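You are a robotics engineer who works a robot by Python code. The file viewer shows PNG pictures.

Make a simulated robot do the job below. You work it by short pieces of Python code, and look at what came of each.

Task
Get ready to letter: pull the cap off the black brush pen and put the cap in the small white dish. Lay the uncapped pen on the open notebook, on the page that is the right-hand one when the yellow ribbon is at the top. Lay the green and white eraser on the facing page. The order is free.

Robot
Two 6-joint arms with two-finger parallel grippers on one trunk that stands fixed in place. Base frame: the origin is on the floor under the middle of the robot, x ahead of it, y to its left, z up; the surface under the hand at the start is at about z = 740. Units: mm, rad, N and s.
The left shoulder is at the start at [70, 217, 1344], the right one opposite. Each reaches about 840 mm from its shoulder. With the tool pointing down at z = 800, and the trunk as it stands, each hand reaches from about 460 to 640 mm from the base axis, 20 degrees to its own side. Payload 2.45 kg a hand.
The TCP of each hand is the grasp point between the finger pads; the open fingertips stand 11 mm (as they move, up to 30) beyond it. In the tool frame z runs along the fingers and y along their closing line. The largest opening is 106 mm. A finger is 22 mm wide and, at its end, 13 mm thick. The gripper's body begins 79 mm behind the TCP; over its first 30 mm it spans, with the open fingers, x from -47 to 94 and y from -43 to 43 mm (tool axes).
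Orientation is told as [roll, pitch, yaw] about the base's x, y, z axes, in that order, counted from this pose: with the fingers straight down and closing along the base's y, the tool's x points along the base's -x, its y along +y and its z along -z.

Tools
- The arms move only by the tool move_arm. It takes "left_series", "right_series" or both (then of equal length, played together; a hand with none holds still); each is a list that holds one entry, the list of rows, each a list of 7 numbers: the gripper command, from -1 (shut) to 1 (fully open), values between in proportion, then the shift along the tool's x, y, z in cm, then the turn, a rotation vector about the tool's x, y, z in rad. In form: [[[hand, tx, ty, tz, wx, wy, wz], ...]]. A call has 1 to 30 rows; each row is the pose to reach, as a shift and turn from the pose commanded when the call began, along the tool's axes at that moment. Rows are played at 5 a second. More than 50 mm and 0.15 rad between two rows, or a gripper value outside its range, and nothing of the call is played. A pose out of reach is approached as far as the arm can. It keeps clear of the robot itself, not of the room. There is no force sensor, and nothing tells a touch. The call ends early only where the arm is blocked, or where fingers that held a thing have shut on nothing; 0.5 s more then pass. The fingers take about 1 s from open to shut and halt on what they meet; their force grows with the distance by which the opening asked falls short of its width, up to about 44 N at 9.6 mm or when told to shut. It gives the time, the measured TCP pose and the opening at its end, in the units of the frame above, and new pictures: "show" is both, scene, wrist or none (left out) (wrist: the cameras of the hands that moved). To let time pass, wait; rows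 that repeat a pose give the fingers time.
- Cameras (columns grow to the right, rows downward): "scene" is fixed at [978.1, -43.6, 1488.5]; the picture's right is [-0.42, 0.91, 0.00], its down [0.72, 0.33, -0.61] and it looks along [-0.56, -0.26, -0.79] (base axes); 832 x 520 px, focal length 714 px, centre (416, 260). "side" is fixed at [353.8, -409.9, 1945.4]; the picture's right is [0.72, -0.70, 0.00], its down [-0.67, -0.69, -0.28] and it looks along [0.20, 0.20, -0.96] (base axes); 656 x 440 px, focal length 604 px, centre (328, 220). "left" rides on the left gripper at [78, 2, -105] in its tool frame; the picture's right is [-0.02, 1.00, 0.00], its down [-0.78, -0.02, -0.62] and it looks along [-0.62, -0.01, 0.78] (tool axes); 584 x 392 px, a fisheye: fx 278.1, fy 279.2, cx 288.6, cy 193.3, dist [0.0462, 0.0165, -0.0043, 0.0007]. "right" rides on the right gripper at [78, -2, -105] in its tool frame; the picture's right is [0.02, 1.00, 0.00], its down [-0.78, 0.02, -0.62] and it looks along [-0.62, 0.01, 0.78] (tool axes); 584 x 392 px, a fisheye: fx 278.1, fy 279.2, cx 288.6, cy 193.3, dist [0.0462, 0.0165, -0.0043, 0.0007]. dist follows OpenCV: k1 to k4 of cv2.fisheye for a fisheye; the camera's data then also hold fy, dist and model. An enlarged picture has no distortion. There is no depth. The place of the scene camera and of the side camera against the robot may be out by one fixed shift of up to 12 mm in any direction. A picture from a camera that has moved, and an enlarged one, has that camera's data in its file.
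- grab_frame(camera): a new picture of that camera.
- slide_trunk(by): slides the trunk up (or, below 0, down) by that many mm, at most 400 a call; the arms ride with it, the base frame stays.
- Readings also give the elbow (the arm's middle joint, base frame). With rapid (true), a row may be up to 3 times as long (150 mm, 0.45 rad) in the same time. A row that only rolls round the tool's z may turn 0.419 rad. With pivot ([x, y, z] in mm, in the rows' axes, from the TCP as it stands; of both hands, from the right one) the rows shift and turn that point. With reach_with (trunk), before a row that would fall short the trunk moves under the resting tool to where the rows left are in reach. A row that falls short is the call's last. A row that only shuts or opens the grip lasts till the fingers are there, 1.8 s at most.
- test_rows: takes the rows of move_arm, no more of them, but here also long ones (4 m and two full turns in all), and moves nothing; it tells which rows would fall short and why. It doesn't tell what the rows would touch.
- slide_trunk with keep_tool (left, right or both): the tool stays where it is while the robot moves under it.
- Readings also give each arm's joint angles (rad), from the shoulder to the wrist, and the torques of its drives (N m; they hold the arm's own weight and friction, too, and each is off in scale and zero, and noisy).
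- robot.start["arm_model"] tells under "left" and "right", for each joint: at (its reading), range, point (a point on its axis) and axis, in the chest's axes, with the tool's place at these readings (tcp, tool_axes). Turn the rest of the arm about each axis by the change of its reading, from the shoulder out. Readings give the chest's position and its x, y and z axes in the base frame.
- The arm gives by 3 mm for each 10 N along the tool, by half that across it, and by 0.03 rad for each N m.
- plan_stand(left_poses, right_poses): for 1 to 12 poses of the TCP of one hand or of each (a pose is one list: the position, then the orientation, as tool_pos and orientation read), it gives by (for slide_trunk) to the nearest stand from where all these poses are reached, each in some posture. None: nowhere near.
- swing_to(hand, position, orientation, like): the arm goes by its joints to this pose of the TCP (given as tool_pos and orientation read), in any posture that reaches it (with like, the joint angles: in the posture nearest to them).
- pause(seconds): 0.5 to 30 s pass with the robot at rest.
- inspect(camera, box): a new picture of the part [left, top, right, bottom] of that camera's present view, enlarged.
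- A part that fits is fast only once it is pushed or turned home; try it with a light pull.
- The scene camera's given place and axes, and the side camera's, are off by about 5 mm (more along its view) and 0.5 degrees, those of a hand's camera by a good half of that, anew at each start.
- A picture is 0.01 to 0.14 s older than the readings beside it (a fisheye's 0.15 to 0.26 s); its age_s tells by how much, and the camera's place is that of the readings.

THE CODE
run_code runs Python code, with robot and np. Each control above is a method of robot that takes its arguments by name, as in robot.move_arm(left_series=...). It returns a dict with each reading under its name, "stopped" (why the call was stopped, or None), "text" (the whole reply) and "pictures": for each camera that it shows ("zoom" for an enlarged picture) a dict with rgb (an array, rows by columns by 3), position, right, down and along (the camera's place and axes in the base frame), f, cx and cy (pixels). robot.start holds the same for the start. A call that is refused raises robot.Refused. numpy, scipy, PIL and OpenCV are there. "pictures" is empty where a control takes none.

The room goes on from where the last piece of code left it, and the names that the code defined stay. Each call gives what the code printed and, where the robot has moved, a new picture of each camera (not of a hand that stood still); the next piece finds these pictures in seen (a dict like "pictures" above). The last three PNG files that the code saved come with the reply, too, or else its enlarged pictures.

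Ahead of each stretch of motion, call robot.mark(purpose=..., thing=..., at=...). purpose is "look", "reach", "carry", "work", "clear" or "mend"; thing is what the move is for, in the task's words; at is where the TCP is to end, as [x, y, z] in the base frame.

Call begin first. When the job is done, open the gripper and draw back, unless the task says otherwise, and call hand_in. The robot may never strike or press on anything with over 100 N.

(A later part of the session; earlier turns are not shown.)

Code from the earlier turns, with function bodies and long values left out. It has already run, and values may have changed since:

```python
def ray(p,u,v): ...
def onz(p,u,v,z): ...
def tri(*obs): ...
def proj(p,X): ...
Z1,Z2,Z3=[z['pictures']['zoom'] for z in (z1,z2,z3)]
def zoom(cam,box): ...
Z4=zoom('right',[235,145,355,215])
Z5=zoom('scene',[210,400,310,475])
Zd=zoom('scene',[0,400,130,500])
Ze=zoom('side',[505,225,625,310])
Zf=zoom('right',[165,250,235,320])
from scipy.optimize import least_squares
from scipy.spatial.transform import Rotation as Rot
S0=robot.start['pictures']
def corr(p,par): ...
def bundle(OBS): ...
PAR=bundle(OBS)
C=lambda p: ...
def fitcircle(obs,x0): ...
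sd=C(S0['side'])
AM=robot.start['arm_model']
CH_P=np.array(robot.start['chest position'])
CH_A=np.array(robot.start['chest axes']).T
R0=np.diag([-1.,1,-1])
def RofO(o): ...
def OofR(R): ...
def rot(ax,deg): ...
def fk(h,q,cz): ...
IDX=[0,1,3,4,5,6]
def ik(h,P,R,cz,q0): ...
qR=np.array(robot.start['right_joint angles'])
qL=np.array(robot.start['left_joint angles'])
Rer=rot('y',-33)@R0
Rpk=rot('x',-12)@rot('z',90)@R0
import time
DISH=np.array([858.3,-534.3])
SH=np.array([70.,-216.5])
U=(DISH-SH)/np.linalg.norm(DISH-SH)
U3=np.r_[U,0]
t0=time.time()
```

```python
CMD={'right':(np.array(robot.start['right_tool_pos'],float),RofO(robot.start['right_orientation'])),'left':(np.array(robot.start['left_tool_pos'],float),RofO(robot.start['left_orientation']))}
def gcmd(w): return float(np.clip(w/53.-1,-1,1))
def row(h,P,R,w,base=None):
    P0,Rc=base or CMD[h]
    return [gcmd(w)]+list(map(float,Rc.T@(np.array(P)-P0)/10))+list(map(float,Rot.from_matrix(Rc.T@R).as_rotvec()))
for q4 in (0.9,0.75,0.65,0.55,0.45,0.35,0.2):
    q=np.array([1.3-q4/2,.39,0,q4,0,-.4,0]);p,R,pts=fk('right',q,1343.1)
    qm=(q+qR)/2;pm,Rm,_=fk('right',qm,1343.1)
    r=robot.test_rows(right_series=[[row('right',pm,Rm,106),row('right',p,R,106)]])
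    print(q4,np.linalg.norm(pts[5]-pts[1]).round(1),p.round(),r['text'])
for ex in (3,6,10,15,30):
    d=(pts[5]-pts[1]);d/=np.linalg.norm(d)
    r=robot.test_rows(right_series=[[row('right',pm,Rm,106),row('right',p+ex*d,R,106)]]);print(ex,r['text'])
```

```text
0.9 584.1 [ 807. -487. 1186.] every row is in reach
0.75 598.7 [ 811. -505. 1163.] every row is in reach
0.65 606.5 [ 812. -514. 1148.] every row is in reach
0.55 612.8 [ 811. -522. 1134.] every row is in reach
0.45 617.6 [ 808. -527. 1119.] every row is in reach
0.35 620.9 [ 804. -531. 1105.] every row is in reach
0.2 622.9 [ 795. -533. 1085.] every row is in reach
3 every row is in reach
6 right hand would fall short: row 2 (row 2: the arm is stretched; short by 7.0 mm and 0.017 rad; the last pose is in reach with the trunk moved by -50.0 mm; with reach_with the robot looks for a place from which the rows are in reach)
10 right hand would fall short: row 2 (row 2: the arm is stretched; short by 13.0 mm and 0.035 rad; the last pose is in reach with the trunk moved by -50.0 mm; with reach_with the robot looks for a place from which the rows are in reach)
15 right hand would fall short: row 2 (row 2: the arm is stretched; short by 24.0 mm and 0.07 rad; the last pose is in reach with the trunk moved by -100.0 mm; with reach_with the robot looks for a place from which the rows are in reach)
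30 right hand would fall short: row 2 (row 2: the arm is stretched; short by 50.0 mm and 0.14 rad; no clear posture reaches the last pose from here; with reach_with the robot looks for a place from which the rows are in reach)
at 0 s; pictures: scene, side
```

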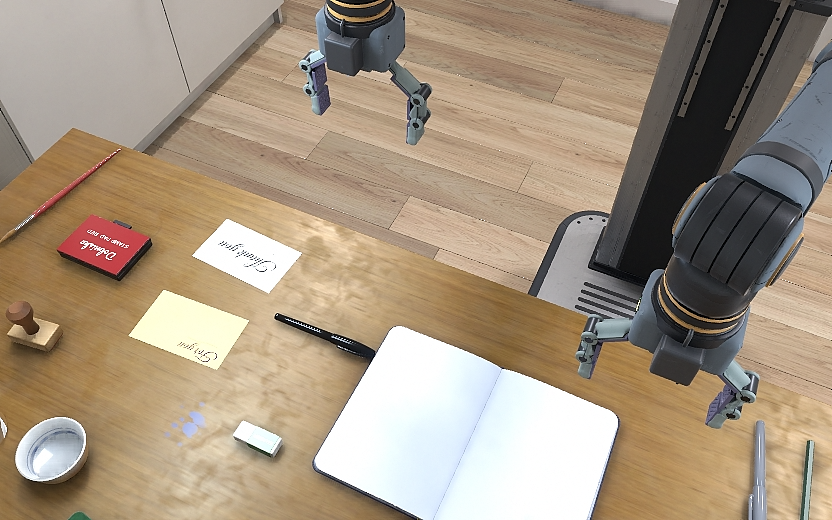

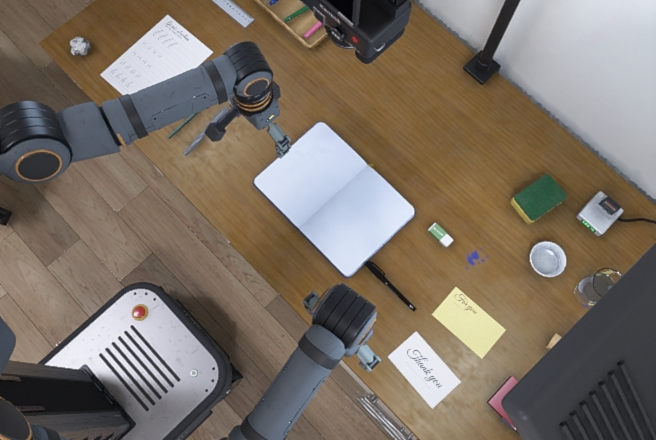

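```python
from scipy.spatial.transform import Slerp
from scipy.interpolate import PchipInterpolator
def frame(z,x):
    z=z/np.linalg.norm(z);x=x-z*(x@z);x/=np.linalg.norm(x);return np.array([x,np.cross(z,x),z]).T
def az(a,e=0):
    a,e=np.radians([a,e]);return np.array([np.cos(a)*np.cos(e),np.sin(a)*np.cos(e),np.sin(e)])
sd_,cd_=lambda a:np.sin(np.radians(a)),lambda a:np.cos(np.radians(a))
DOWN=np.array([0,0,-1.])
def follow(h,q,A,B,cz0,cz1=None,n=8,name=''):
    sl=Slerp([0,1],Rot.from_matrix([A[1],B[1]]));em=0;Q=[q]
    for s in np.linspace(0,1,n+1)[1:]:
        cz=cz0 if cz1 is None else cz0+(cz1-cz0)*s
        q,e=ik(h,np.array(A[0])*(1-s)+np.array(B[0])*s,sl(s).as_matrix(),cz,q);em=max(em,e);Q.append(q)
    pts=fk(h,q,cz)[2]
    print(h,name,q.round(2),'err',round(em,1),'step',np.abs(np.diff(Q,axis=0)).max().round(2),'elb',pts[3].round(),'wr',pts[5].round())
    return q
a=-55;D=az(a);nR=az(a+90,-10)
RhR=frame(cd_(5)*nR+sd_(5)*D,D);RhL=frame(cd_(25)*DOWN+sd_(25)*D,-D)
GR=np.array([590,-110,845.]);GL=GR+55*D
Rpk=rot('x',-5)@rot('z',90)@R0
Rd=rot('z',-22)@rot('y',-(90-18))@rot('z',167)@R0
seq=[('start',CMD['right'][0]-[0,0,153],CMD['right'][1],1190),('pre-er',[705,-349,825],Rer,1190),('er',[739,-349,773],Rer,1190),('up',[730,-330,830],Rer,1190),('put',[662,-66,783],Rer,1190),('up',[640,-80,840],Rer,1190),('prepen',[598,-315,830],Rpk,1190),('pen',[598,-318,772],Rpk,1190),('up',[598,-315,820],Rpk,1190),('hand',GR-25*RhR[:,2],RhR,1190),('pull',GR-25*RhR[:,2]-40*D,RhR,1190),('slide',GR-25*RhR[:,2]-40*D,RhR,900),('predish',np.r_[DISH,830]-40*U3-25*Rd[:,2],Rd,900),('dish',np.r_[DISH,786]-9*U3-25*Rd[:,2],Rd,900)]
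q=qR
for A,B in zip(seq,seq[1:]): q=follow('right',q,A[1:3],B[1:3],A[3],B[3],name=B[0])
Dl=az(-38);Rlay=frame(cd_(25)*DOWN+sd_(25)*Dl,-Dl)
seq=[('start',*CMD['left'],1343),('slide',*CMD['left'],1190),('wait',[575,110,915],RhL,1190),('pre',GL-75*RhL[:,2],RhL,1190),('hand',GL-26*RhL[:,2],RhL,1190),('pull',GL-26*RhL[:,2]+30*D,RhL,1190),('slide',GL-26*RhL[:,2]+30*D,RhL,900),('lay',np.array([635,-206,759])-26*Rlay[:,2],Rlay,900)]
q=qL
for A,B in zip(seq,seq[1:]): q=follow('left',q,A[1:3],B[1:3],A[3],B[3],name=B[0])
print('table edge',[onz(C(S0['scene']),u,v,741).round() for u,v in [(74,128),(300,215),(528,293)]])
```

```text
right pre-er [ 0.66  0.28  0.    1.07  0.3  -1.17 -0.15] err 0.0 step 0.14 elb [ 268. -299.  982.] wr [ 587. -349. 1007.]
right er [ 0.88  0.23  0.    0.54  0.28 -0.87 -0.26] err 0.0 step 0.1 elb [ 312. -283. 1029.] wr [ 621. -349.  955.]
right up [ 0.76  0.22  0.    0.92  0.24 -1.13 -0.15] err 0.0 step 0.07 elb [ 292. -282. 1001.] wr [ 612. -330. 1012.]
right put [ 0.47 -0.35  0.    1.2  -0.39 -1.12  0.14] err 0.0 step 0.1 elb [ 224. -115.  955.] wr [544. -66. 965.]
right up [ 0.41 -0.39  0.    1.46 -0.4  -1.31  0.04] err 0.0 step 0.04 elb [ 207. -104.  950.] wr [ 522.  -80. 1022.]
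right prepen [ 0.7   0.17  0.    1.15  0.05 -1.84 -1.67] err 0.0 step 0.23 elb [ 281. -268.  985.] wr [ 598. -296. 1046.]
right pen [ 0.67  0.17  0.    1.01  0.04 -1.68 -1.67] err 0.0 step 0.02 elb [ 276. -266.  979.] wr [ 598. -299.  988.]
right up [ 0.69  0.17  0.    1.13  0.05 -1.82 -1.67] err 0.0 step 0.02 elb [ 280. -268.  984.] wr [ 598. -296. 1036.]
right hand [-0.13  0.05  0.    1.78  1.16 -0.57 -2.73] err 0.0 step 0.44 elb [  60. -231.  892.] wr [ 383. -229.  887.]
right pull [-0.21 -0.09  0.    1.85  1.06 -0.6  -2.76] err 0.0 step 0.02 elb [  37. -191.  894.] wr [ 361. -196.  887.]
right slide [ 0.26 -0.23  0.    2.36  0.41 -1.37 -2.  ] err 0.0 step 0.16 elb [ 172. -149.  628.] wr [ 361. -196.  887.]
right predish [ 1.05  0.44  0.    0.94  0.1  -0.77 -2.78] err 0.0 step 0.35 elb [ 318. -342.  791.] wr [ 608. -433.  905.]
right dish [ 1.18  0.4   0.    0.56  0.07 -0.52 -2.83] err 0.0 step 0.07 elb [ 335. -332.  824.] wr [ 637. -445.  861.]
left slide [ 0.93 -0.4   0.    0.94 -0.24 -1.92  0.25] err 5.2 step 0.07 elb [ 307.  100. 1050.] wr [ 610.   17. 1128.]
left wait [ 0.52 -0.11  0.    1.67  0.26 -1.91 -0.79] err 3.5 step 0.17 elb [243. 185. 948.] wr [ 522.  185. 1112.]
left pre [ 0.97 -0.4   0.    0.77  0.23 -1.54 -0.68] err 60.5 step 0.26 elb [ 313.  100. 1061.] wr [ 619.    2. 1097.]
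left hand [ 1.31 -0.4   0.    0.03  0.34 -1.11 -0.74] err 60.2 step 0.47 elb [ 342.  100. 1148.] wr [ 625.  -26. 1053.]
left pull [ 1.3  -0.4   0.    0.03  0.39 -1.05 -0.78] err 57.2 step 0.01 elb [ 342.  100. 1145.] wr [ 624.  -26. 1048.]
left slide [ 1.83 -0.4   0.    0.03  0.52 -1.49 -0.54] err 64.0 step 0.08 elb [ 327.  100. 1000.] wr [ 619.  -26. 1059.]
left lay [ 1.67 -0.4   0.    0.03  0.5  -1.36 -0.35] err 98.8 step 0.02 elb [340. 100. 958.] wr [637. -26. 970.]
table edge [array([ 428., -898.,  741.]), array([ 435., -482.,  741.]), array([ 427., -144.,  741.])]
at 0 s; pictures: none, as the robot has not moved
```

```python
a=-52;D=az(a)
Rpk=rot('z',90)@R0
RhR=frame(DOWN,D);RhL=frame(D,az(a-90))
GR=np.array([640,-180,845.]);TL=GR-58*D   # right grasp point, left fingertips
Rmid=rot('z',-25)@rot('y',-45)@rot('z',165)@R0
seq=[('start',*CMD['right'],1343),('pre-er',[705,-349,825+153],Rer,1343),('slide',[705,-349,825],Rer,1190),('er',[739,-349,773],Rer,1190),('up',[730,-330,820],Rer,1190),('put',[662,-66,783],Rer,1190),('up',[648,-85,830],Rer,1190),('prepen',[598,-372,820],Rpk,1190),('pen',[598,-372,772],Rpk,1190),('hand',GR-25*RhR[:,2],RhR,1190),('lay',[654,-219,781],RhR,1190),('cap',GR-25*RhR[:,2]-(44+70)*D,RhR,1190),('mid',[715,-385,865],Rmid,1190),('slide',[715,-385,865],Rmid,900),('predish',np.r_[DISH,830]-30*U3-25*Rd[:,2],Rd,900),('dish',np.r_[DISH,793]-9*U3-25*Rd[:,2],Rd,900)]
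q=qR
for A,B in zip(seq,seq[1:]): q=follow('right',q,A[1:3],B[1:3],A[3],B[3],name=B[0])
WAIT=np.array([490,70,855.])
seq=[('start',*CMD['left'],1343),('wait',WAIT+[0,0,153],RhL,1343),('slide',WAIT,RhL,1190),('pre',TL-85*D,RhL,1190),('hand',TL-30*D,RhL,1190),('pull',TL-100*D,RhL,1190),('back',TL-150*D,RhL,1190),('slide',TL-150*D,RhL,900)]
q=qL
for A,B in zip(seq,seq[1:]): q=follow('left',q,A[1:3],B[1:3],A[3],B[3],name=B[0]+str(np.round(B[1])))
```

```text
right pre-er [ 0.66  0.28  0.    1.07  0.3  -1.17 -0.15] err 0.0 step 0.14 elb [ 268. -299. 1135.] wr [ 587. -349. 1160.]
right slide [ 0.66  0.28  0.    1.07  0.3  -1.17 -0.15] err 0.0 step 0.0 elb [ 268. -299.  982.] wr [ 587. -349. 1007.]
right er [ 0.88  0.23  0.    0.54  0.28 -0.87 -0.26] err 0.0 step 0.1 elb [ 312. -283. 1029.] wr [ 621. -349.  955.]
right up [ 0.76  0.22  0.    0.89  0.24 -1.1  -0.15] err 0.0 step 0.06 elb [ 292. -281. 1000.] wr [ 612. -330. 1002.]
right put [ 0.47 -0.35  0.    1.2  -0.39 -1.12  0.14] err 0.0 step 0.1 elb [ 224. -115.  955.] wr [544. -66. 965.]
right up [ 0.43 -0.36  0.    1.41 -0.37 -1.28  0.06] err 0.0 step 0.03 elb [ 213. -113.  949.] wr [ 530.  -85. 1012.]
right prepen [ 0.74  0.32  0.    1.01  0.24 -1.77 -1.74] err 0.0 step 0.25 elb [ 282. -310. 1002.] wr [ 598. -372. 1037.]
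right pen [ 0.73  0.3   0.    0.88  0.22 -1.63 -1.76] err 0.0 step 0.02 elb [ 282. -305.  998.] wr [ 598. -372.  989.]
right hand [ 0.9  -0.07  0.    0.93 -0.05 -1.84 -2.19] err 0.0 step 0.06 elb [ 322. -195. 1030.] wr [ 640. -180. 1087.]
right lay [ 0.99  0.    0.    0.51  0.   -1.5  -2.24] err 0.0 step 0.09 elb [ 335. -218. 1051.] wr [ 654. -219.  998.]
right cap [ 0.65 -0.32  0.    1.32 -0.27 -1.98 -2.15] err 0.0 step 0.2 elb [ 265. -124.  983.] wr [ 570.  -90. 1087.]
right mid [ 0.6   0.24  0.    1.21 -0.08 -1.08 -2.49] err 0.0 step 0.17 elb [ 258. -287.  969.] wr [ 576. -320. 1019.]
right slide [ 1.11  0.25  0.    1.3  -0.07 -1.65 -2.66] err 0.0 step 0.09 elb [ 341. -291.  798.] wr [ 576. -320. 1019.]
right predish [ 1.1   0.43  0.    0.85  0.09 -0.72 -2.8 ] err 0.0 step 0.14 elb [ 325. -339.  804.] wr [ 617. -437.  905.]
right dish [ 1.19  0.4   0.    0.57  0.07 -0.53 -2.84] err 0.0 step 0.05 elb [ 336. -333.  827.] wr [ 637. -445.  868.]
left wait[ 490.   70. 1008.] [-0.22  0.09  0.    1.76  1.69 -0.89 -0.04] err 0.0 step 0.39 elb [  35.  244. 1048.] wr [ 356.  241. 1008.]
left slide[490.  70. 855.] [-0.22  0.09  0.    1.76  1.69 -0.89 -0.04] err 0.0 step 0.0 elb [ 35. 244. 895.] wr [356. 241. 855.]
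left pre[552. -67. 845.] [ 0.01 -0.31  0.    1.45  1.34 -0.87 -0.14] err 0.0 step 0.07 elb [101. 125. 908.] wr [418. 104. 845.]
left hand[ 586. -111.  845.] [ 0.15 -0.37  0.    1.25  1.35 -0.8  -0.21] err 0.0 step 0.03 elb [141. 108. 921.] wr [452.  60. 845.]
left pull[543. -55. 845.] [-0.03 -0.29  0.    1.5   1.36 -0.89 -0.13] err 0.0 step 0.04 elb [ 91. 131. 905.] wr [409. 116. 845.]
left back[512. -16. 845.] [-0.14 -0.2   0.    1.64  1.42 -0.92 -0.09] err 0.0 step 0.02 elb [ 59. 157. 898.] wr [378. 155. 845.]
left slide[512. -16. 845.] [ 0.18 -0.4   0.    2.23  0.81 -1.37  0.79] err 12.0 step 0.13 elb [149. 101. 637.] wr [389. 168. 844.]
at 0 s; pictures: none, as the robot has not moved
```

```python
W={'left':106.,'right':106.};LAST=dict(robot.start)
def plan(h,wps,v=38.,wv=0.115):
    P0,Rc=CMD[h]
    pts=[np.r_[P0,0,0,0,W[h]]]+[np.r_[np.array(P,float),Rot.from_matrix(Rc.T@R).as_rotvec(),w] for P,R,w in wps]
    pts=np.array(pts)
    c=[max(np.linalg.norm(b[:3]-a[:3])/v,np.linalg.norm(b[3:6]-a[3:6])/wv,0.3) for a,b in zip(pts,pts[1:])]
    s=np.r_[0,np.cumsum(c)]
    return PchipInterpolator(s/s[-1],pts,axis=0),s[-1]
def rows_for(left=None,right=None,n=None,v=38.,wv=0.115):
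    pl={h:plan(h,w,v,wv) for h,w in (('left',left),('right',right)) if w}
    n=n or int(np.ceil(max(c for _,c in pl.values())+1.6))
    while True:
        k=np.arange(n);sp=np.minimum(np.minimum((k+1)/2.5,(n-k)/3.),1);u=np.cumsum(sp)/sp.sum();u[-1]=1
        out={};ok=True
        for h,(f,_) in pl.items():
            X=f(np.r_[0,u]);Rs=Rot.from_rotvec(X[:,3:6])
            if np.linalg.norm(np.diff(X[:,:3],axis=0),axis=1).max()>49 or (Rs[:-1].inv()*Rs[1:]).magnitude().max()>0.147: ok=False
            out[h+'_series']=[[row(h,x[:3],CMD[h][1]@Rot.from_rotvec(x[3:6]).as_matrix(),x[6]) for x in X[1:]]]
        if ok: return out
        n+=1
def report(r,hs=('left','right')):
    global LAST
    LAST={**LAST,**r}
    print('t',r.get('t'),'stopped',r['stopped'],'chest',r.get('chest position'))
    for h in hs:
        P=np.array(r[h+'_tool_pos']);R=RofO(r[h+'_orientation'])
        print(' ',h,P,'dP',(P-CMD[h][0]).round(1),'dR',Rot.from_matrix(R@CMD[h][1].T).as_rotvec().round(3),'w',r[h+'_gripper_width'],'q',r[h+'_joint angles'],'tq',r[h+'_joint torques'])
def go(left=None,right=None,test=False,**kw):
    rs=rows_for(left,right,**kw)
    t=robot.test_rows(**rs)['text']
    if test or 'every row is in reach' not in t:
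        print('TEST',len(list(rs.values())[0][0]),t)
        if not test: raise RuntimeError('not in reach')
        return
    r=robot.move_arm(**rs)
    for h,w in (('left',left),('right',right)):
        if w: CMD[h]=(np.array(w[-1][0],float),w[-1][1]);W[h]=w[-1][2]
    report(r,[h for h,w in (('left',left),('right',right)) if w])
    if r['stopped']: print(r['text']);raise RuntimeError('stopped')
    return r
def grip(h,w,n=1):
    r=robot.move_arm(**{h+'_series':[[[gcmd(w),0,0,0,0,0,0]]*n]});W[h]=w;report(r);return r
def pic(cam):
    p=list(robot.grab_frame(camera=cam)['pictures'].values())[0];p['cam']=cam;return p
def zoom(cam,box):
    p=robot.inspect(camera=cam,box=[int(round(b)) for b in box])['pictures']['zoom'];p['cam']=cam;return p
def zat(cam,X,half):
    p=pic(cam);u,v=proj(C(p),X);H,Wd=p['rgb'].shape[:2]
    hx=half*(1 if cam in('left','right') else Wd/H)
    u=np.clip(u,hx,Wd-hx);v=np.clip(v,half,H-half)
    return zoom(cam,[u-hx,v-half,u+hx,v+half])
robot.mark(purpose='reach',thing='green and white eraser',at=[739,-349,773])
r=go(left=[(WAIT+[0,0,153],RhL,36)],right=[([705,-349,978],Rer,76)])
r=robot.slide_trunk(by=-153)
for h in CMD: CMD[h]=(CMD[h][0]-[0,0,153],CMD[h][1])
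report(r)
Y1=zat('right',[748,-349,750],70)
Y2=zat('scene',[735,-349,775],70)
Y3=zat('side',[735,-349,775],45)
```

```text
TEST 17 left hand would fall short: row 2, 3, 4, 5, 6, 7, 8, 9, 10, 11, 12, 13, 14, 15, 16, 17 (row 2: the arm would meet the robot's body; short by 10.0 mm and 0.105 rad; another posture of the arm reaches the last pose; with reach_with the robot looks for a place from which the rows are in reach)
Traceback (most recent call last):
  File "code13", line 54, in <module>
    r=go(left=[(WAIT+[0,0,153],RhL,36)],right=[([705,-349,978],Rer,76)])
  File "code13", line 34, in go
    if not test: raise RuntimeError('not in reach')
                 ^^^^^^^^^^^^^^^^^^^^^^^^^^^^^^^^^^
RuntimeError: not in reach
at 0 s; pictures: scene, side
```

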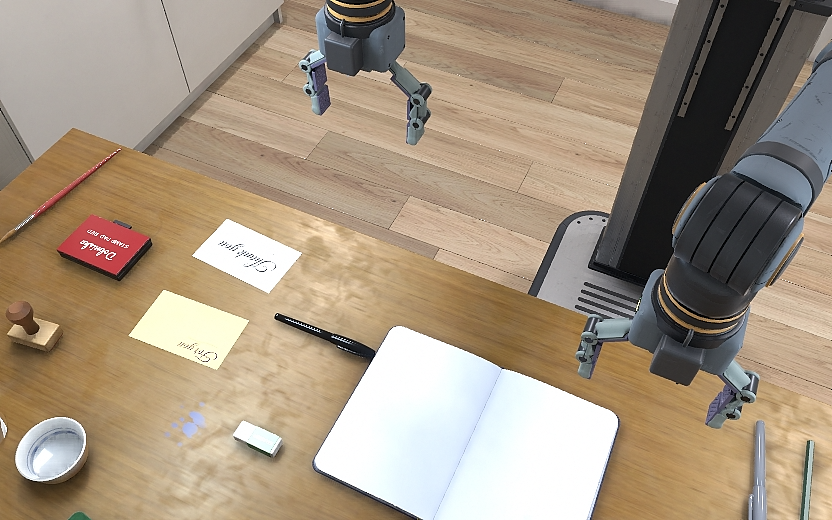

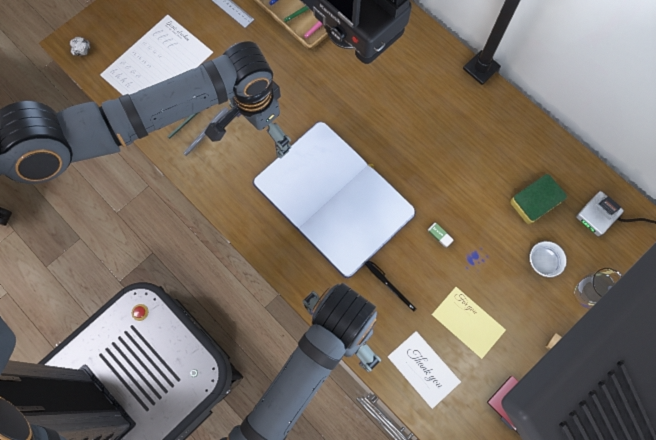

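```python
def tq(h,qs,cz=1343.1):
    rows=[row(h,*fk(h,np.array(q,float),cz)[:2],W[h]) for q in qs]
    return robot.test_rows(**{h+'_series':[rows]})['text']
q1=qL.copy();q1[1]=0.1
print(tq('left',[q1]))
for a1 in (-0.2,0,0.2,0.45,0.7,0.9,1.2):
    for a2 in (0.3,0.2,0.1,0.05,0,-0.05,-0.1,-0.15,-0.2,-0.25,-0.3,-0.35,-0.39):
        qa=qL.copy();qa[1]=0.3
        qb=np.array([a1,0.3,0,1.2,0.5,-1.2,0]);qc=qb.copy();qc[1]=a2
        t=tq('left',[(qa+qL)/2,qa,(qa+qb)/2,qb,qc])
        if 'every' not in t: print(a1,a2,t[:130]);break
    else: print(a1,'all ok')
```

```text
every row is in reach
-0.2 -0.25 left hand would fall short: row 5 (row 5: the arm would meet the robot's body; short by 28.0 mm and 0.052 rad; the last pose is in
0 -0.25 left hand would fall short: row 5 (row 5: the arm would meet the robot's body; short by 28.0 mm and 0.035 rad; no clear posture re
0.2 -0.25 left hand would fall short: row 5 (row 5: the arm would meet the robot's body; short by 33.0 mm and 0.052 rad; the last pose is in
0.45 -0.25 left hand would fall short: row 5 (row 5: the arm would meet the robot's body; short by 5.0 mm and 0.0 rad; the last pose is in re
0.7 -0.35 left hand would fall short: row 5 (row 5: the arm would meet the robot's body; short by 13.0 mm and 0.017 rad; the last pose is in
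0.9 all ok
1.2 all ok
at 0 s; pictures: scene, side
```

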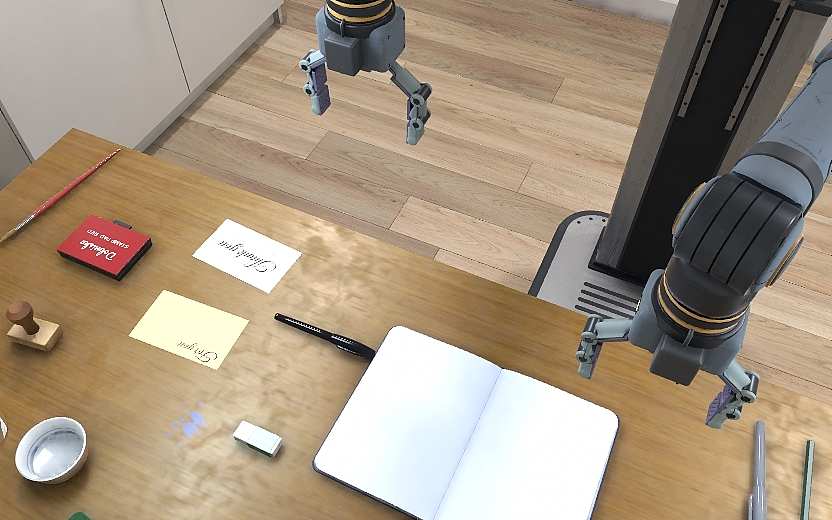

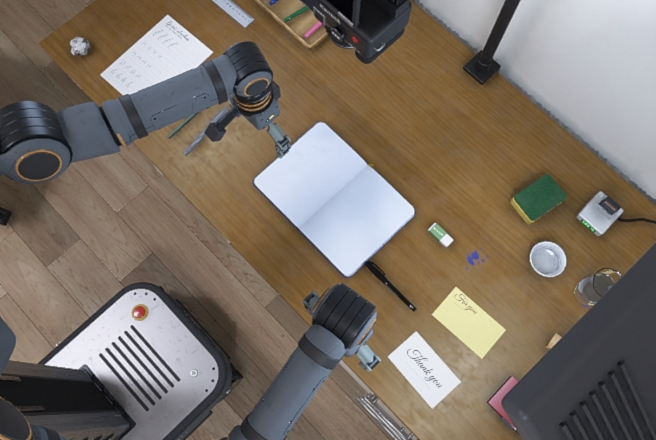

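```python
lim2=lambda q1:np.interp(q1,[0.2,0.45,0.7,0.83,0.9],[-0.195,-0.24,-0.32,-0.365,-0.39])
def follow(h,q,A,B,cz0,cz1=None,n=8,name=''):
    sl=Slerp([0,1],Rot.from_matrix([A[1],B[1]]));em=0;Q=[q];mg=9
    for s in np.linspace(0,1,n+1)[1:]:
        cz=cz0 if cz1 is None else cz0+(cz1-cz0)*s
        q,e=ik(h,np.array(A[0])*(1-s)+np.array(B[0])*s,sl(s).as_matrix(),cz,q);em=max(em,e);Q.append(q);mg=min(mg,q[1]-lim2(q[0]))
    pts=fk(h,q,cz)[2]
    print(h,name,np.round(B[0]),q.round(2),'err',round(em,1),'body',round(mg,3),'elb',pts[3].round(),'wr',pts[5].round())
    return q
a=-60;D=az(a)
RhR=frame(DOWN,D);RhL=frame(D,az(a-90))
TL=np.array([595,-90,840.]);GR=TL+58*D
Rput=rot('z',30)@Rer
seq=[('start',*CMD['right'],1343),('er',[739,-349,773],Rer,1190),('up',[730,-330,820],Rer,1190),('over',[662,-75,810],Rput,1190),('put',[660,-68,783],Rput,1190),('up',[645,-85,830],Rput,1190),('prepen',[598,-372,820],Rpk,1190),('pen',[598,-372,772],Rpk,1190),('hand',GR-25*RhR[:,2],RhR,1190),('pull',GR-25*RhR[:,2]+62*D,RhR,1190),('lay',[640,-220,781],RhR,1190),('cap',TL-25*RhR[:,2]+14*D,RhR,1190)]
q=qR
for A,B in zip(seq,seq[1:]): q=follow('right',q,A[1:3],B[1:3],A[3],B[3],name=B[0])
WAIT=TL-225*D+[0,0,10]
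RvL=Slerp([0,1],Rot.from_matrix([CMD['left'][1],RhL]))(0.35).as_matrix()
seq=[('start',*CMD['left'],1343),('via',[575,60,950],RvL,1343),('wait',WAIT+[0,0,153],RhL,1343),('slide',WAIT,RhL,1190),('pre',TL-85*D,RhL,1190),('hand',TL-30*D,RhL,1190),('back',WAIT,RhL,1190),('slide',WAIT,RhL,900)]
q=qL
for A,B in zip(seq,seq[1:]): q=follow('left',q,A[1:3],B[1:3],A[3],B[3],name=B[0])
go(left=[([575,60,950],RvL,80),(WAIT+[0,0,153],RhL,36)],right=[([705,-349,978],Rer,76)],test=True)
```

```text
right er [ 739 -349  773] [ 0.88  0.23  0.    0.54  0.28 -0.87 -0.26] err 0.0 body 0.575 elb [ 312. -283. 1029.] wr [ 621. -349.  955.]
right up [ 730 -330  820] [ 0.76  0.22  0.    0.89  0.24 -1.1  -0.15] err 0.0 body 0.56 elb [ 292. -281. 1000.] wr [ 612. -330. 1002.]
right over [662 -75 810] [ 0.51 -0.2   0.    1.27  0.08 -1.27 -0.48] err 0.0 body 0.064 elb [ 239. -158.  951.] wr [ 560. -134.  992.]
right put [660 -68 783] [ 0.5  -0.2   0.    1.2   0.08 -1.19 -0.48] err 0.0 body 0.051 elb [ 236. -156.  949.] wr [ 558. -127.  965.]
right up [645 -85 830] [ 0.46 -0.19  0.    1.41  0.08 -1.37 -0.48] err 0.0 body 0.049 elb [ 227. -159.  942.] wr [ 543. -144. 1012.]
right prepen [ 598 -372  820] [ 0.74  0.32  0.    1.01  0.24 -1.77 -1.74] err 0.0 body 0.158 elb [ 282. -310. 1002.] wr [ 598. -372. 1037.]
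right pen [ 598 -372  772] [ 0.73  0.3   0.    0.88  0.22 -1.63 -1.76] err 0.0 body 0.63 elb [ 282. -305.  998.] wr [ 598. -372.  989.]
right hand [ 624. -140.  865.] [ 0.84 -0.16  0.    1.02 -0.11 -1.87 -2.01] err 0.0 body 0.212 elb [ 309. -170. 1016.] wr [ 624. -140. 1082.]
right pull [ 655. -194.  865.] [ 0.98 -0.04  0.    0.79 -0.02 -1.76 -2.06] err 0.0 body 0.233 elb [ 333. -204. 1049.] wr [ 655. -194. 1082.]
right lay [ 640 -220  781] [ 0.87  0.01  0.    0.71  0.   -1.59 -2.1 ] err 0.0 body 0.354 elb [ 317. -218. 1022.] wr [ 640. -220.  998.]
right cap [ 602. -102.  865.] [ 0.76 -0.25  0.    1.13 -0.19 -1.91 -1.98] err 0.0 body 0.091 elb [ 291. -143. 1003.] wr [ 602. -102. 1082.]
left via [575  60 950] [ 0.42 -0.13  0.    1.39  0.39 -1.6   0.24] err 0.0 body -0.005 elb [ 218.  179. 1086.] wr [ 538.  168. 1135.]
left wait [ 482.  105. 1003.] [-0.16  0.26  0.    1.66  1.87 -1.03 -0.08] err 0.0 body 0.155 elb [  54.  293. 1054.] wr [ 374.  293. 1003.]
left slide [482. 105. 850.] [-0.16  0.26  0.    1.66  1.87 -1.03 -0.08] err 0.0 body 0.452 elb [ 54. 293. 901.] wr [374. 293. 850.]
left pre [552. -16. 840.] [ 0.09 -0.12  0.    1.39  1.51 -1.03 -0.11] err 0.0 body 0.077 elb [126. 182. 899.] wr [444. 172. 840.]
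left hand [580. -64. 840.] [ 0.2  -0.22  0.    1.23  1.45 -0.98 -0.16] err 0.0 body -0.021 elb [157. 153. 911.] wr [472. 124. 840.]
left back [482. 105. 850.] [-0.16  0.26  0.    1.66  1.87 -1.03 -0.08] err 0.0 body 0.019 elb [ 54. 293. 901.] wr [374. 293. 850.]
left slide [482. 105. 850.] [ 0.11  0.73  0.    2.27  1.71 -0.76  0.95] err 0.0 body 0.492 elb [125. 416. 684.] wr [374. 293. 850.]
TEST 16 every row is in reach
at 0 s; pictures: scene, side
```

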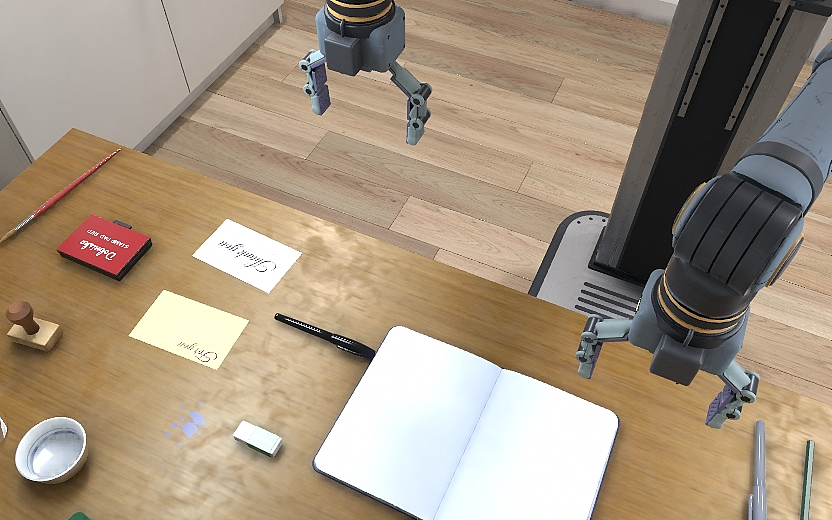

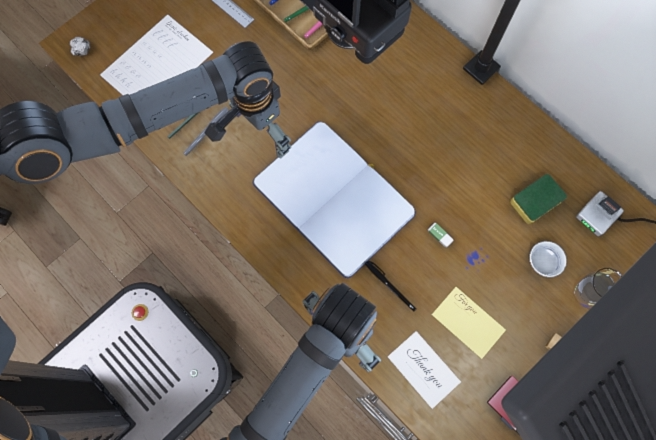

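```python
TL=np.array([615,-72,840.]);GR=TL+58*D;WAIT=TL-185*D+[0,0,10]
robot.mark(purpose='reach',thing='green and white eraser',at=[739,-349,773])
r=go(left=[([582,55,950],RvL,80),(WAIT+[0,0,153],RhL,36)],right=[([705,-349,978],Rer,76)])
Y0=zat('right',[748,-349,750],45)
r=robot.slide_trunk(by=-153)
for h in CMD: CMD[h]=(CMD[h][0]-[0,0,153],CMD[h][1])
report(r)
Y1=zat('right',[748,-349,750],100)
Y2=zat('scene',[735,-349,790],80)
Y3=zat('side',[735,-349,775],45)
```

```text
t 1.0 stopped stopped in row 3 (right hand): the arm was blocked; the commanded pose is now the measured one chest [4.4, -2.1, 1343.1]
  left [603.6  17.9 916.4] dP [ 81.1 -70.3 -86.6] dR [ 1.486  0.404 -0.4  ] w 93.8 q [0.778, -0.344, 0.0, 0.759, -0.202, -1.546, 0.26] tq [16.73, -5.54, -2.0, 7.59, 0.29, 0.09, 0.12]
  right [ 448.5 -361.   966.2] dP [-256.5  -12.   -11.8] dR [0.003 0.566 0.003] w 100.8 q [0.126, 0.611, 0.0, 1.817, 0.644, -1.881, 0.147] tq [13.69, 5.11, 0.06, 5.55, -0.13, -0.08, 0.05]
t: 1.0
left_tool_pos: [603.6, 17.9, 916.4]
left_orientation: [-0.044, -0.007, 0.014]
left_gripper_width: 93.8
left_joint angles: [0.778, -0.344, 0.0, 0.759, -0.202, -1.546, 0.26]
left_joint torques: [16.73, -5.54, -2.0, 7.59, 0.29, 0.09, 0.12]
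left_elbow: [288.2, 117.9, 1163.5]
right_tool_pos: [448.5, -361.0, 966.2]
right_orientation: [0.004, -0.01, 0.002]
right_gripper_width: 100.8
right_joint angles: [0.126, 0.611, 0.0, 1.817, 0.644, -1.881, 0.147]
right_joint torques: [13.69, 5.11, 0.06, 5.55, -0.13, -0.08, 0.05]
right_elbow: [128.4, -388.8, 1106.2]
left joints allow a turn about the tool's z of: [3.142, -2.618]
right joints allow a turn about the tool's z of: [2.793, -3.142]
trunk travel left (down, up): [-816.0, 124.0]
chest position: [4.4, -2.1, 1343.1]
chest axes: [[1.0, 0.0, -0.0032], [0.0, 1.0, 0.0017], [0.0032, -0.0017, 1.0]]
stopped in row 3 (right hand): the arm was blocked; the commanded pose is now the measured one
Traceback (most recent call last):
  File "code16", line 4, in <module>
    r=go(left=[([582,55,950],RvL,80),(WAIT+[0,0,153],RhL,36)],right=[([705,-349,978],Rer,76)])
  File "code13", line 40, in go
    if r['stopped']: print(r['text']);raise RuntimeError('stopped')
                                      ^^^^^^^^^^^^^^^^^^^^^^^^^^^^^
RuntimeError: stopped
at 1 s; pictures: scene, right, left, side
```

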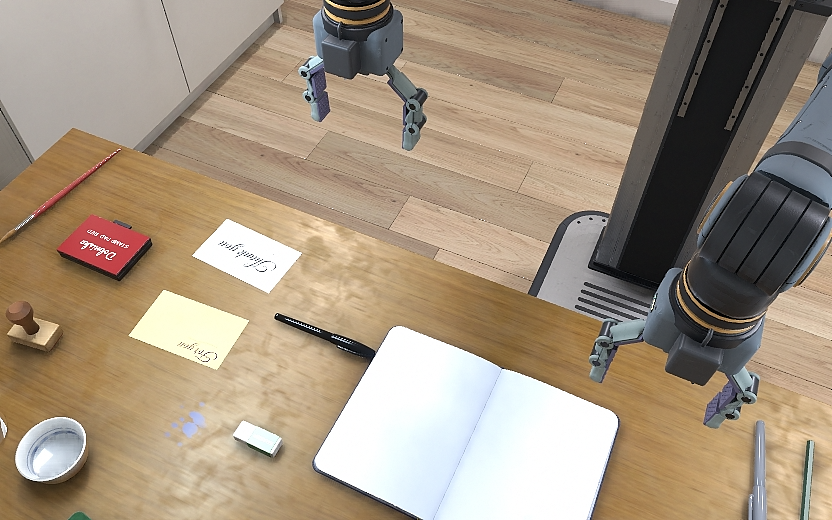

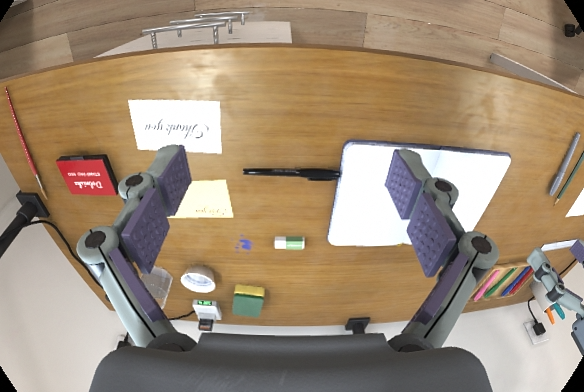

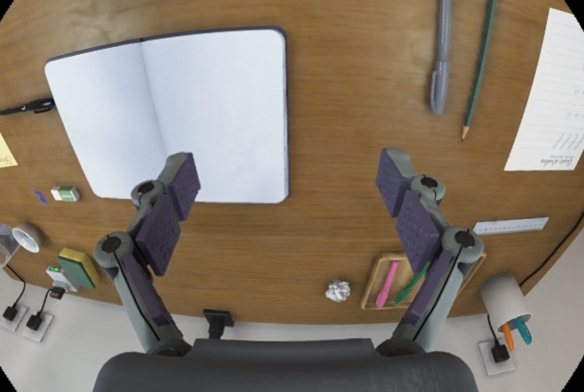

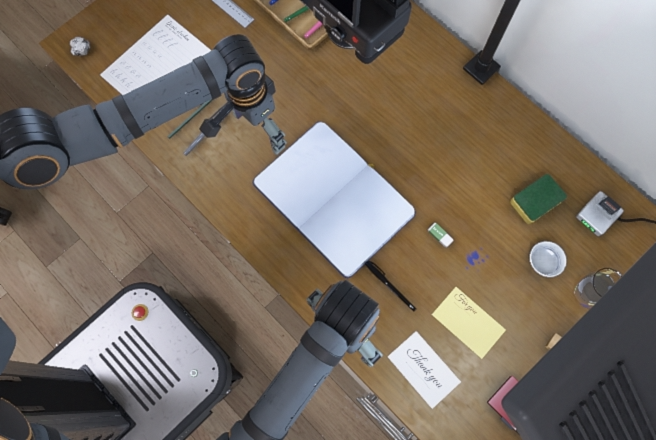

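```python
def sync(r=None):
    r=r or LAST
    for h in CMD: CMD[h]=(np.array(r[h+'_tool_pos'],float),RofO(r[h+'_orientation']))
sync();W.update(left=94.,right=101.)
A1=zoom('side',[200,250,480,440])
A2=zoom('scene',[230,0,500,170])
A3=zoom('left',[0,40,120,260])
```

```text
at 1 s; pictures: 156_zoom.png, 157_zoom.png, 158_zoom.png
```

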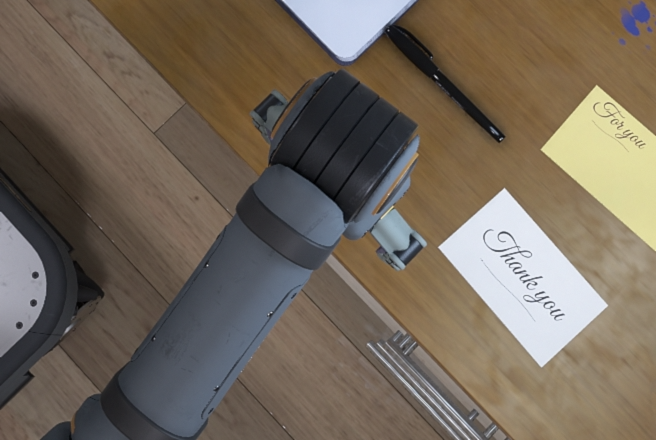

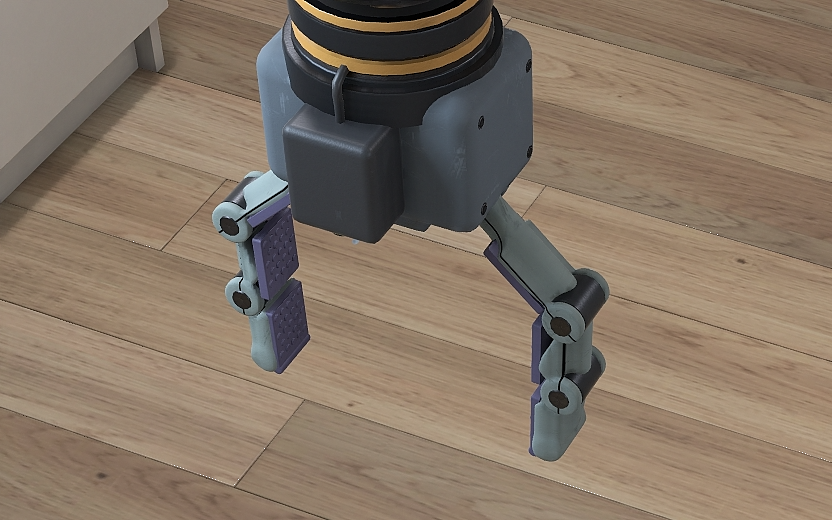

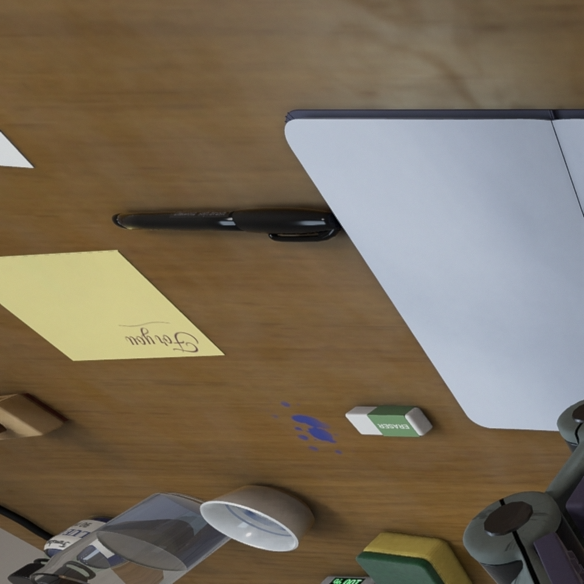

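```python
def rows_for(left=None,right=None,n=None,v=30.,wv=0.10,ramp=4.):
    pl={h:plan(h,w,v,wv) for h,w in (('left',left),('right',right)) if w}
    n=n or int(np.ceil(max(c for _,c in pl.values())+2.4))
    while True:
        k=np.arange(n);sp=np.minimum(np.minimum((k+1)/ramp,(n-k)/3.),1);u=np.cumsum(sp)/sp.sum();u[-1]=1
        out={};ok=True
        for h,(f,_) in pl.items():
            X=f(np.r_[0,u]);Rs=Rot.from_rotvec(X[:,3:6])
            if np.linalg.norm(np.diff(X[:,:3],axis=0),axis=1).max()>49 or (Rs[:-1].inv()*Rs[1:]).magnitude().max()>0.147: ok=False
            out[h+'_series']=[[row(h,x[:3],CMD[h][1]@Rot.from_rotvec(x[3:6]).as_matrix(),x[6]) for x in X[1:]]]
        if ok: return out
        n+=1
robot.mark(purpose='reach',thing='green and white eraser',at=[739,-349,773])
r=go(left=[([582,55,950],RvL,75),(WAIT+[0,0,153],RhL,36)],right=[([705,-349,978],Rer,76)],n=21,ramp=5.)
Y0=zat('right',[748,-349,750],45)
```

```text
t 2.1 stopped stopped in row 4 (right hand): the arm was blocked; the commanded pose is now the measured one chest [4.4, -1.9, 1343.1]
  left [603.1  24.1 918.7] dP [ 80.6 -64.1 -84.3] dR [ 1.464  0.393 -0.385] w 89.7 q [0.742, -0.335, 0.0, 0.833, -0.183, -1.56, 0.248] tq [16.33, -5.72, -1.81, 7.44, 0.32, 0.2, 0.2]
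  right [ 453.9 -361.1  966.7] dP [-251.1  -12.1  -11.3] dR [0.001 0.554 0.001] w 98.1 q [0.136, 0.602, 0.0, 1.803, 0.63, -1.874, 0.136] tq [14.06, 5.14, -0.07, 5.45, -0.08, -0.04, 0.02]
t: 2.1
left_tool_pos: [603.1, 24.1, 918.7]
left_orientation: [-0.067, -0.021, 0.024]
left_gripper_width: 89.7
left_joint angles: [0.742, -0.335, 0.0, 0.833, -0.183, -1.56, 0.248]
left_joint torques: [16.33, -5.72, -1.81, 7.44, 0.32, 0.2, 0.2]
left_elbow: [279.3, 119.3, 1156.9]
right_tool_pos: [453.9, -361.1, 966.7]
right_orientation: [0.001, -0.022, 0.001]
right_gripper_width: 98.1
right_joint angles: [0.136, 0.602, 0.0, 1.803, 0.63, -1.874, 0.136]
right_joint torques: [14.06, 5.14, -0.07, 5.45, -0.08, -0.04, 0.02]
right_elbow: [133.9, -386.8, 1105.5]
left joints allow a turn about the tool's z of: [3.142, -2.618]
right joints allow a turn about the tool's z of: [2.793, -3.142]
trunk travel left (down, up): [-816.0, 124.0]
chest position: [4.4, -1.9, 1343.1]
chest axes: [[1.0, 0.0, -0.0032], [0.0, 1.0, 0.0016], [0.0032, -0.0016, 1.0]]
stopped in row 4 (right hand): the arm was blocked; the commanded pose is now the measured one
Traceback (most recent call last):
  File "code18", line 15, in <module>
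    r=go(left=[([582,55,950],RvL,75),(WAIT+[0,0,153],RhL,36)],right=[([705,-349,978],Rer,76)],n=21,ramp=5.)
  File "code13", line 40, in go
    if r['stopped']: print(r['text']);raise RuntimeError('stopped')
                                      ^^^^^^^^^^^^^^^^^^^^^^^^^^^^^
RuntimeError: stopped
at 2 s; pictures: scene, right, left, side
```

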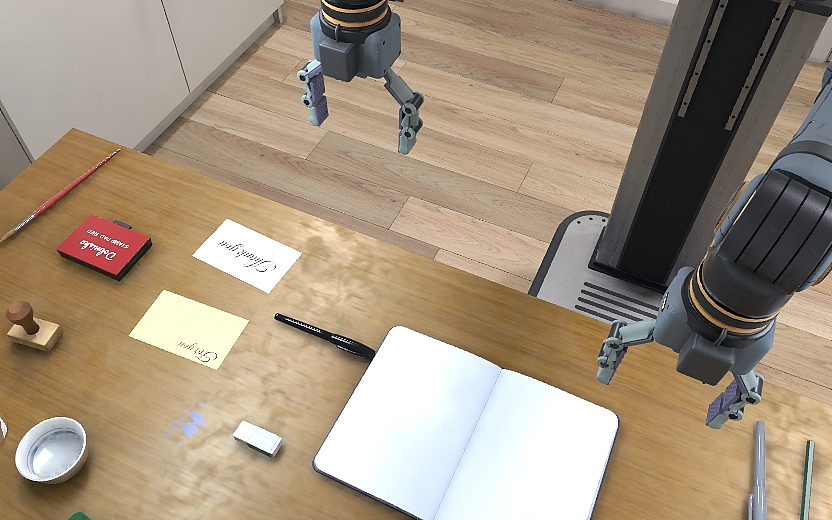

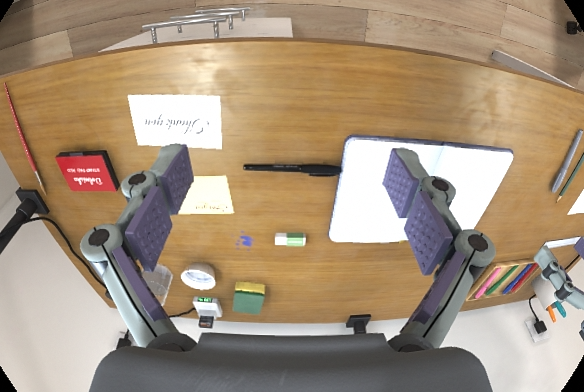

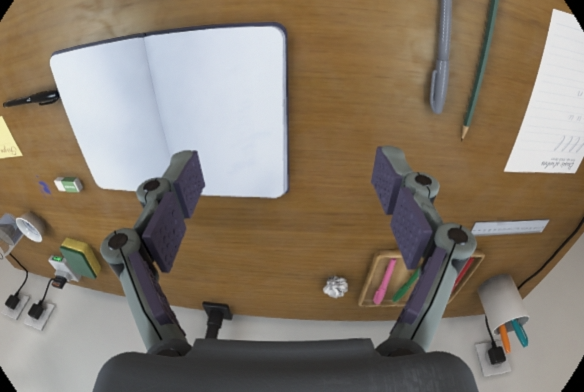

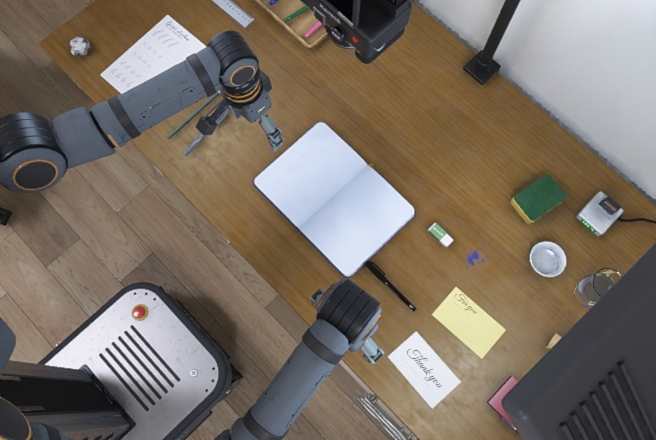

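```python
sync();W.update(left=90.,right=98.)
rows_for.__defaults__=(None,None,None,28.,0.10,1.)
robot.mark(purpose='reach',thing='green and white eraser',at=[739,-349,773])
r=go(left=[([582,55,950],RvL,72),(WAIT+[0,0,153],RhL,36)],right=[([705,-349,978],Rer,76)],n=18)
Y0=zat('right',[748,-349,750],45)
```

```text
t 2.9 stopped stopped in row 2 (right hand): the arm was blocked; the commanded pose is now the measured one chest [4.4, -1.7, 1343.1]
  left [602.4  24.3 919.5] dP [ 79.9 -63.9 -83.5] dR [ 1.449  0.389 -0.384] w 83.1 q [0.728, -0.333, 0.0, 0.86, -0.173, -1.569, 0.241] tq [16.57, -6.45, -1.87, 7.67, 0.25, 0.21, 0.16]
  right [ 453.8 -361.2  965.8] dP [-251.2  -12.2  -12.2] dR [0.002 0.553 0.002] w 94.8 q [0.141, 0.599, 0.0, 1.799, 0.628, -1.873, 0.134] tq [14.17, 5.95, -0.17, 5.28, -0.02, 0.02, 0.04]
t: 2.9
left_tool_pos: [602.4, 24.3, 919.5]
left_orientation: [-0.082, -0.023, 0.026]
left_gripper_width: 83.1
left_joint angles: [0.728, -0.333, 0.0, 0.86, -0.173, -1.569, 0.241]
left_joint torques: [16.57, -6.45, -1.87, 7.67, 0.25, 0.21, 0.16]
left_elbow: [279.1, 121.9, 1154.0]
right_tool_pos: [453.8, -361.2, 965.8]
right_orientation: [0.002, -0.023, 0.001]
right_gripper_width: 94.8
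right_joint angles: [0.141, 0.599, 0.0, 1.799, 0.628, -1.873, 0.134]
right_joint torques: [14.17, 5.95, -0.17, 5.28, -0.02, 0.02, 0.04]
right_elbow: [132.2, -384.8, 1104.2]
left joints allow a turn about the tool's z of: [3.142, -2.618]
right joints allow a turn about the tool's z of: [2.793, -3.142]
trunk travel left (down, up): [-816.0, 124.0]
chest position: [4.4, -1.7, 1343.1]
chest axes: [[1.0, 0.0, -0.0032], [0.0, 1.0, 0.0015], [0.0032, -0.0015, 1.0]]
stopped in row 2 (right hand): the arm was blocked; the commanded pose is now the measured one
Traceback (most recent call last):
  File "code19", line 5, in <module>
    r=go(left=[([582,55,950],RvL,72),(WAIT+[0,0,153],RhL,36)],right=[([705,-349,978],Rer,76)],n=18)
  File "code13", line 40, in go
    if r['stopped']: print(r['text']);raise RuntimeError('stopped')
                                      ^^^^^^^^^^^^^^^^^^^^^^^^^^^^^
RuntimeError: stopped
at 3 s; pictures: scene, right, left, side
```

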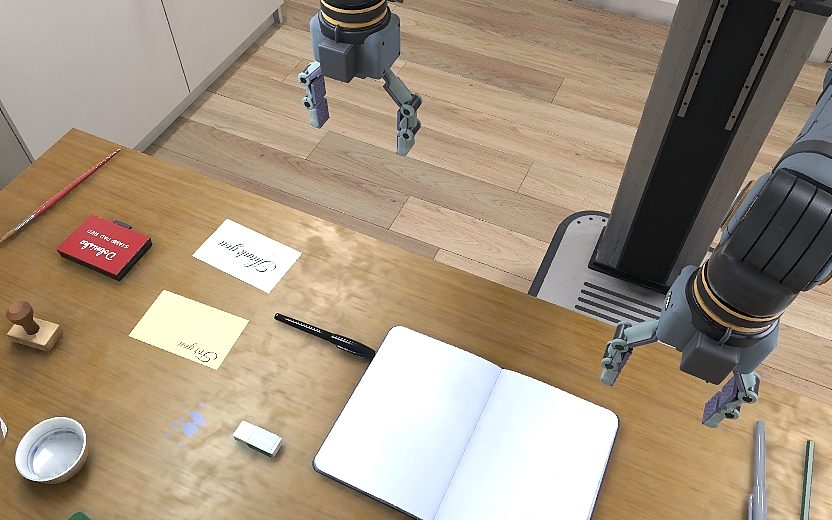

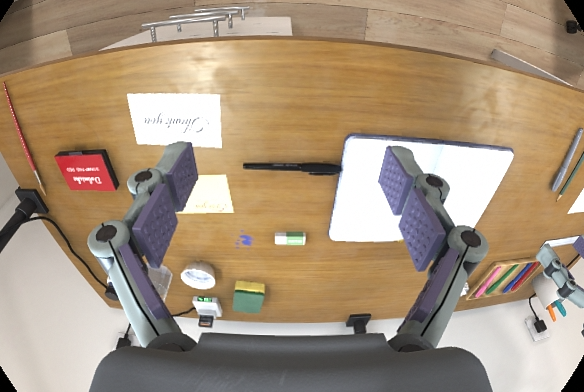

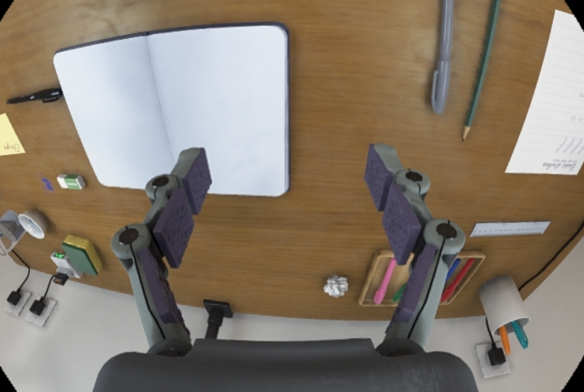

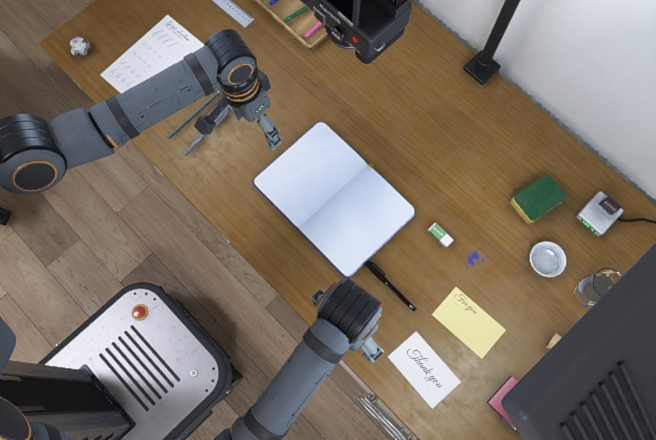

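```python
sync();W.update(left=83.,right=95.)
robot.mark(purpose='reach',thing='cap of the black brush pen',at=list(map(float,WAIT)))
r=go(left=[([582,55,950],RvL,68),(WAIT+[0,0,153],RhL,36)],n=16,ramp=2.)
```

```text
t 3.7 stopped stopped in row 2 (right hand): the arm was blocked; the commanded pose is now the measured one chest [4.4, -1.6, 1343.1]
  left [603.6  25.5 921.3] dP [ 81.1 -62.7 -81.7] dR [ 1.444  0.386 -0.381] w 78.1 q [0.719, -0.33, 0.0, 0.88, -0.166, -1.574, 0.237] tq [16.57, -6.19, -1.8, 7.64, 0.32, 0.15, 0.14]
t: 3.7
left_tool_pos: [603.6, 25.5, 921.3]
left_orientation: [-0.088, -0.027, 0.028]
left_gripper_width: 78.1
left_joint angles: [0.719, -0.33, 0.0, 0.88, -0.166, -1.574, 0.237]
left_joint torques: [16.57, -6.19, -1.8, 7.64, 0.32, 0.15, 0.14]
left_elbow: [280.0, 120.6, 1150.8]
right_tool_pos: [453.6, -361.1, 966.1]
right_orientation: [0.002, -0.023, 0.001]
right_gripper_width: 94.8
right_joint angles: [0.14, 0.6, 0.0, 1.801, 0.628, -1.873, 0.134]
right_joint torques: [13.84, 5.55, 0.05, 5.41, -0.05, -0.02, 0.02]
right_elbow: [134.0, -385.6, 1103.1]
left joints allow a turn about the tool's z of: [3.142, -2.618]
trunk travel left (down, up): [-816.0, 124.0]
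chest position: [4.4, -1.6, 1343.1]
chest axes: [[1.0, 0.0, -0.0032], [0.0, 1.0, 0.0014], [0.0032, -0.0014, 1.0]]
stopped in row 2 (right hand): the arm was blocked; the commanded pose is now the measured one
Traceback (most recent call last):
  File "code20", line 4, in <module>
    r=go(left=[([582,55,950],RvL,68),(WAIT+[0,0,153],RhL,36)],n=16,ramp=2.)
  File "code13", line 40, in go
    if r['stopped']: print(r['text']);raise RuntimeError('stopped')
                                      ^^^^^^^^^^^^^^^^^^^^^^^^^^^^^
RuntimeError: stopped
at 4 s; pictures: scene, left, side
```

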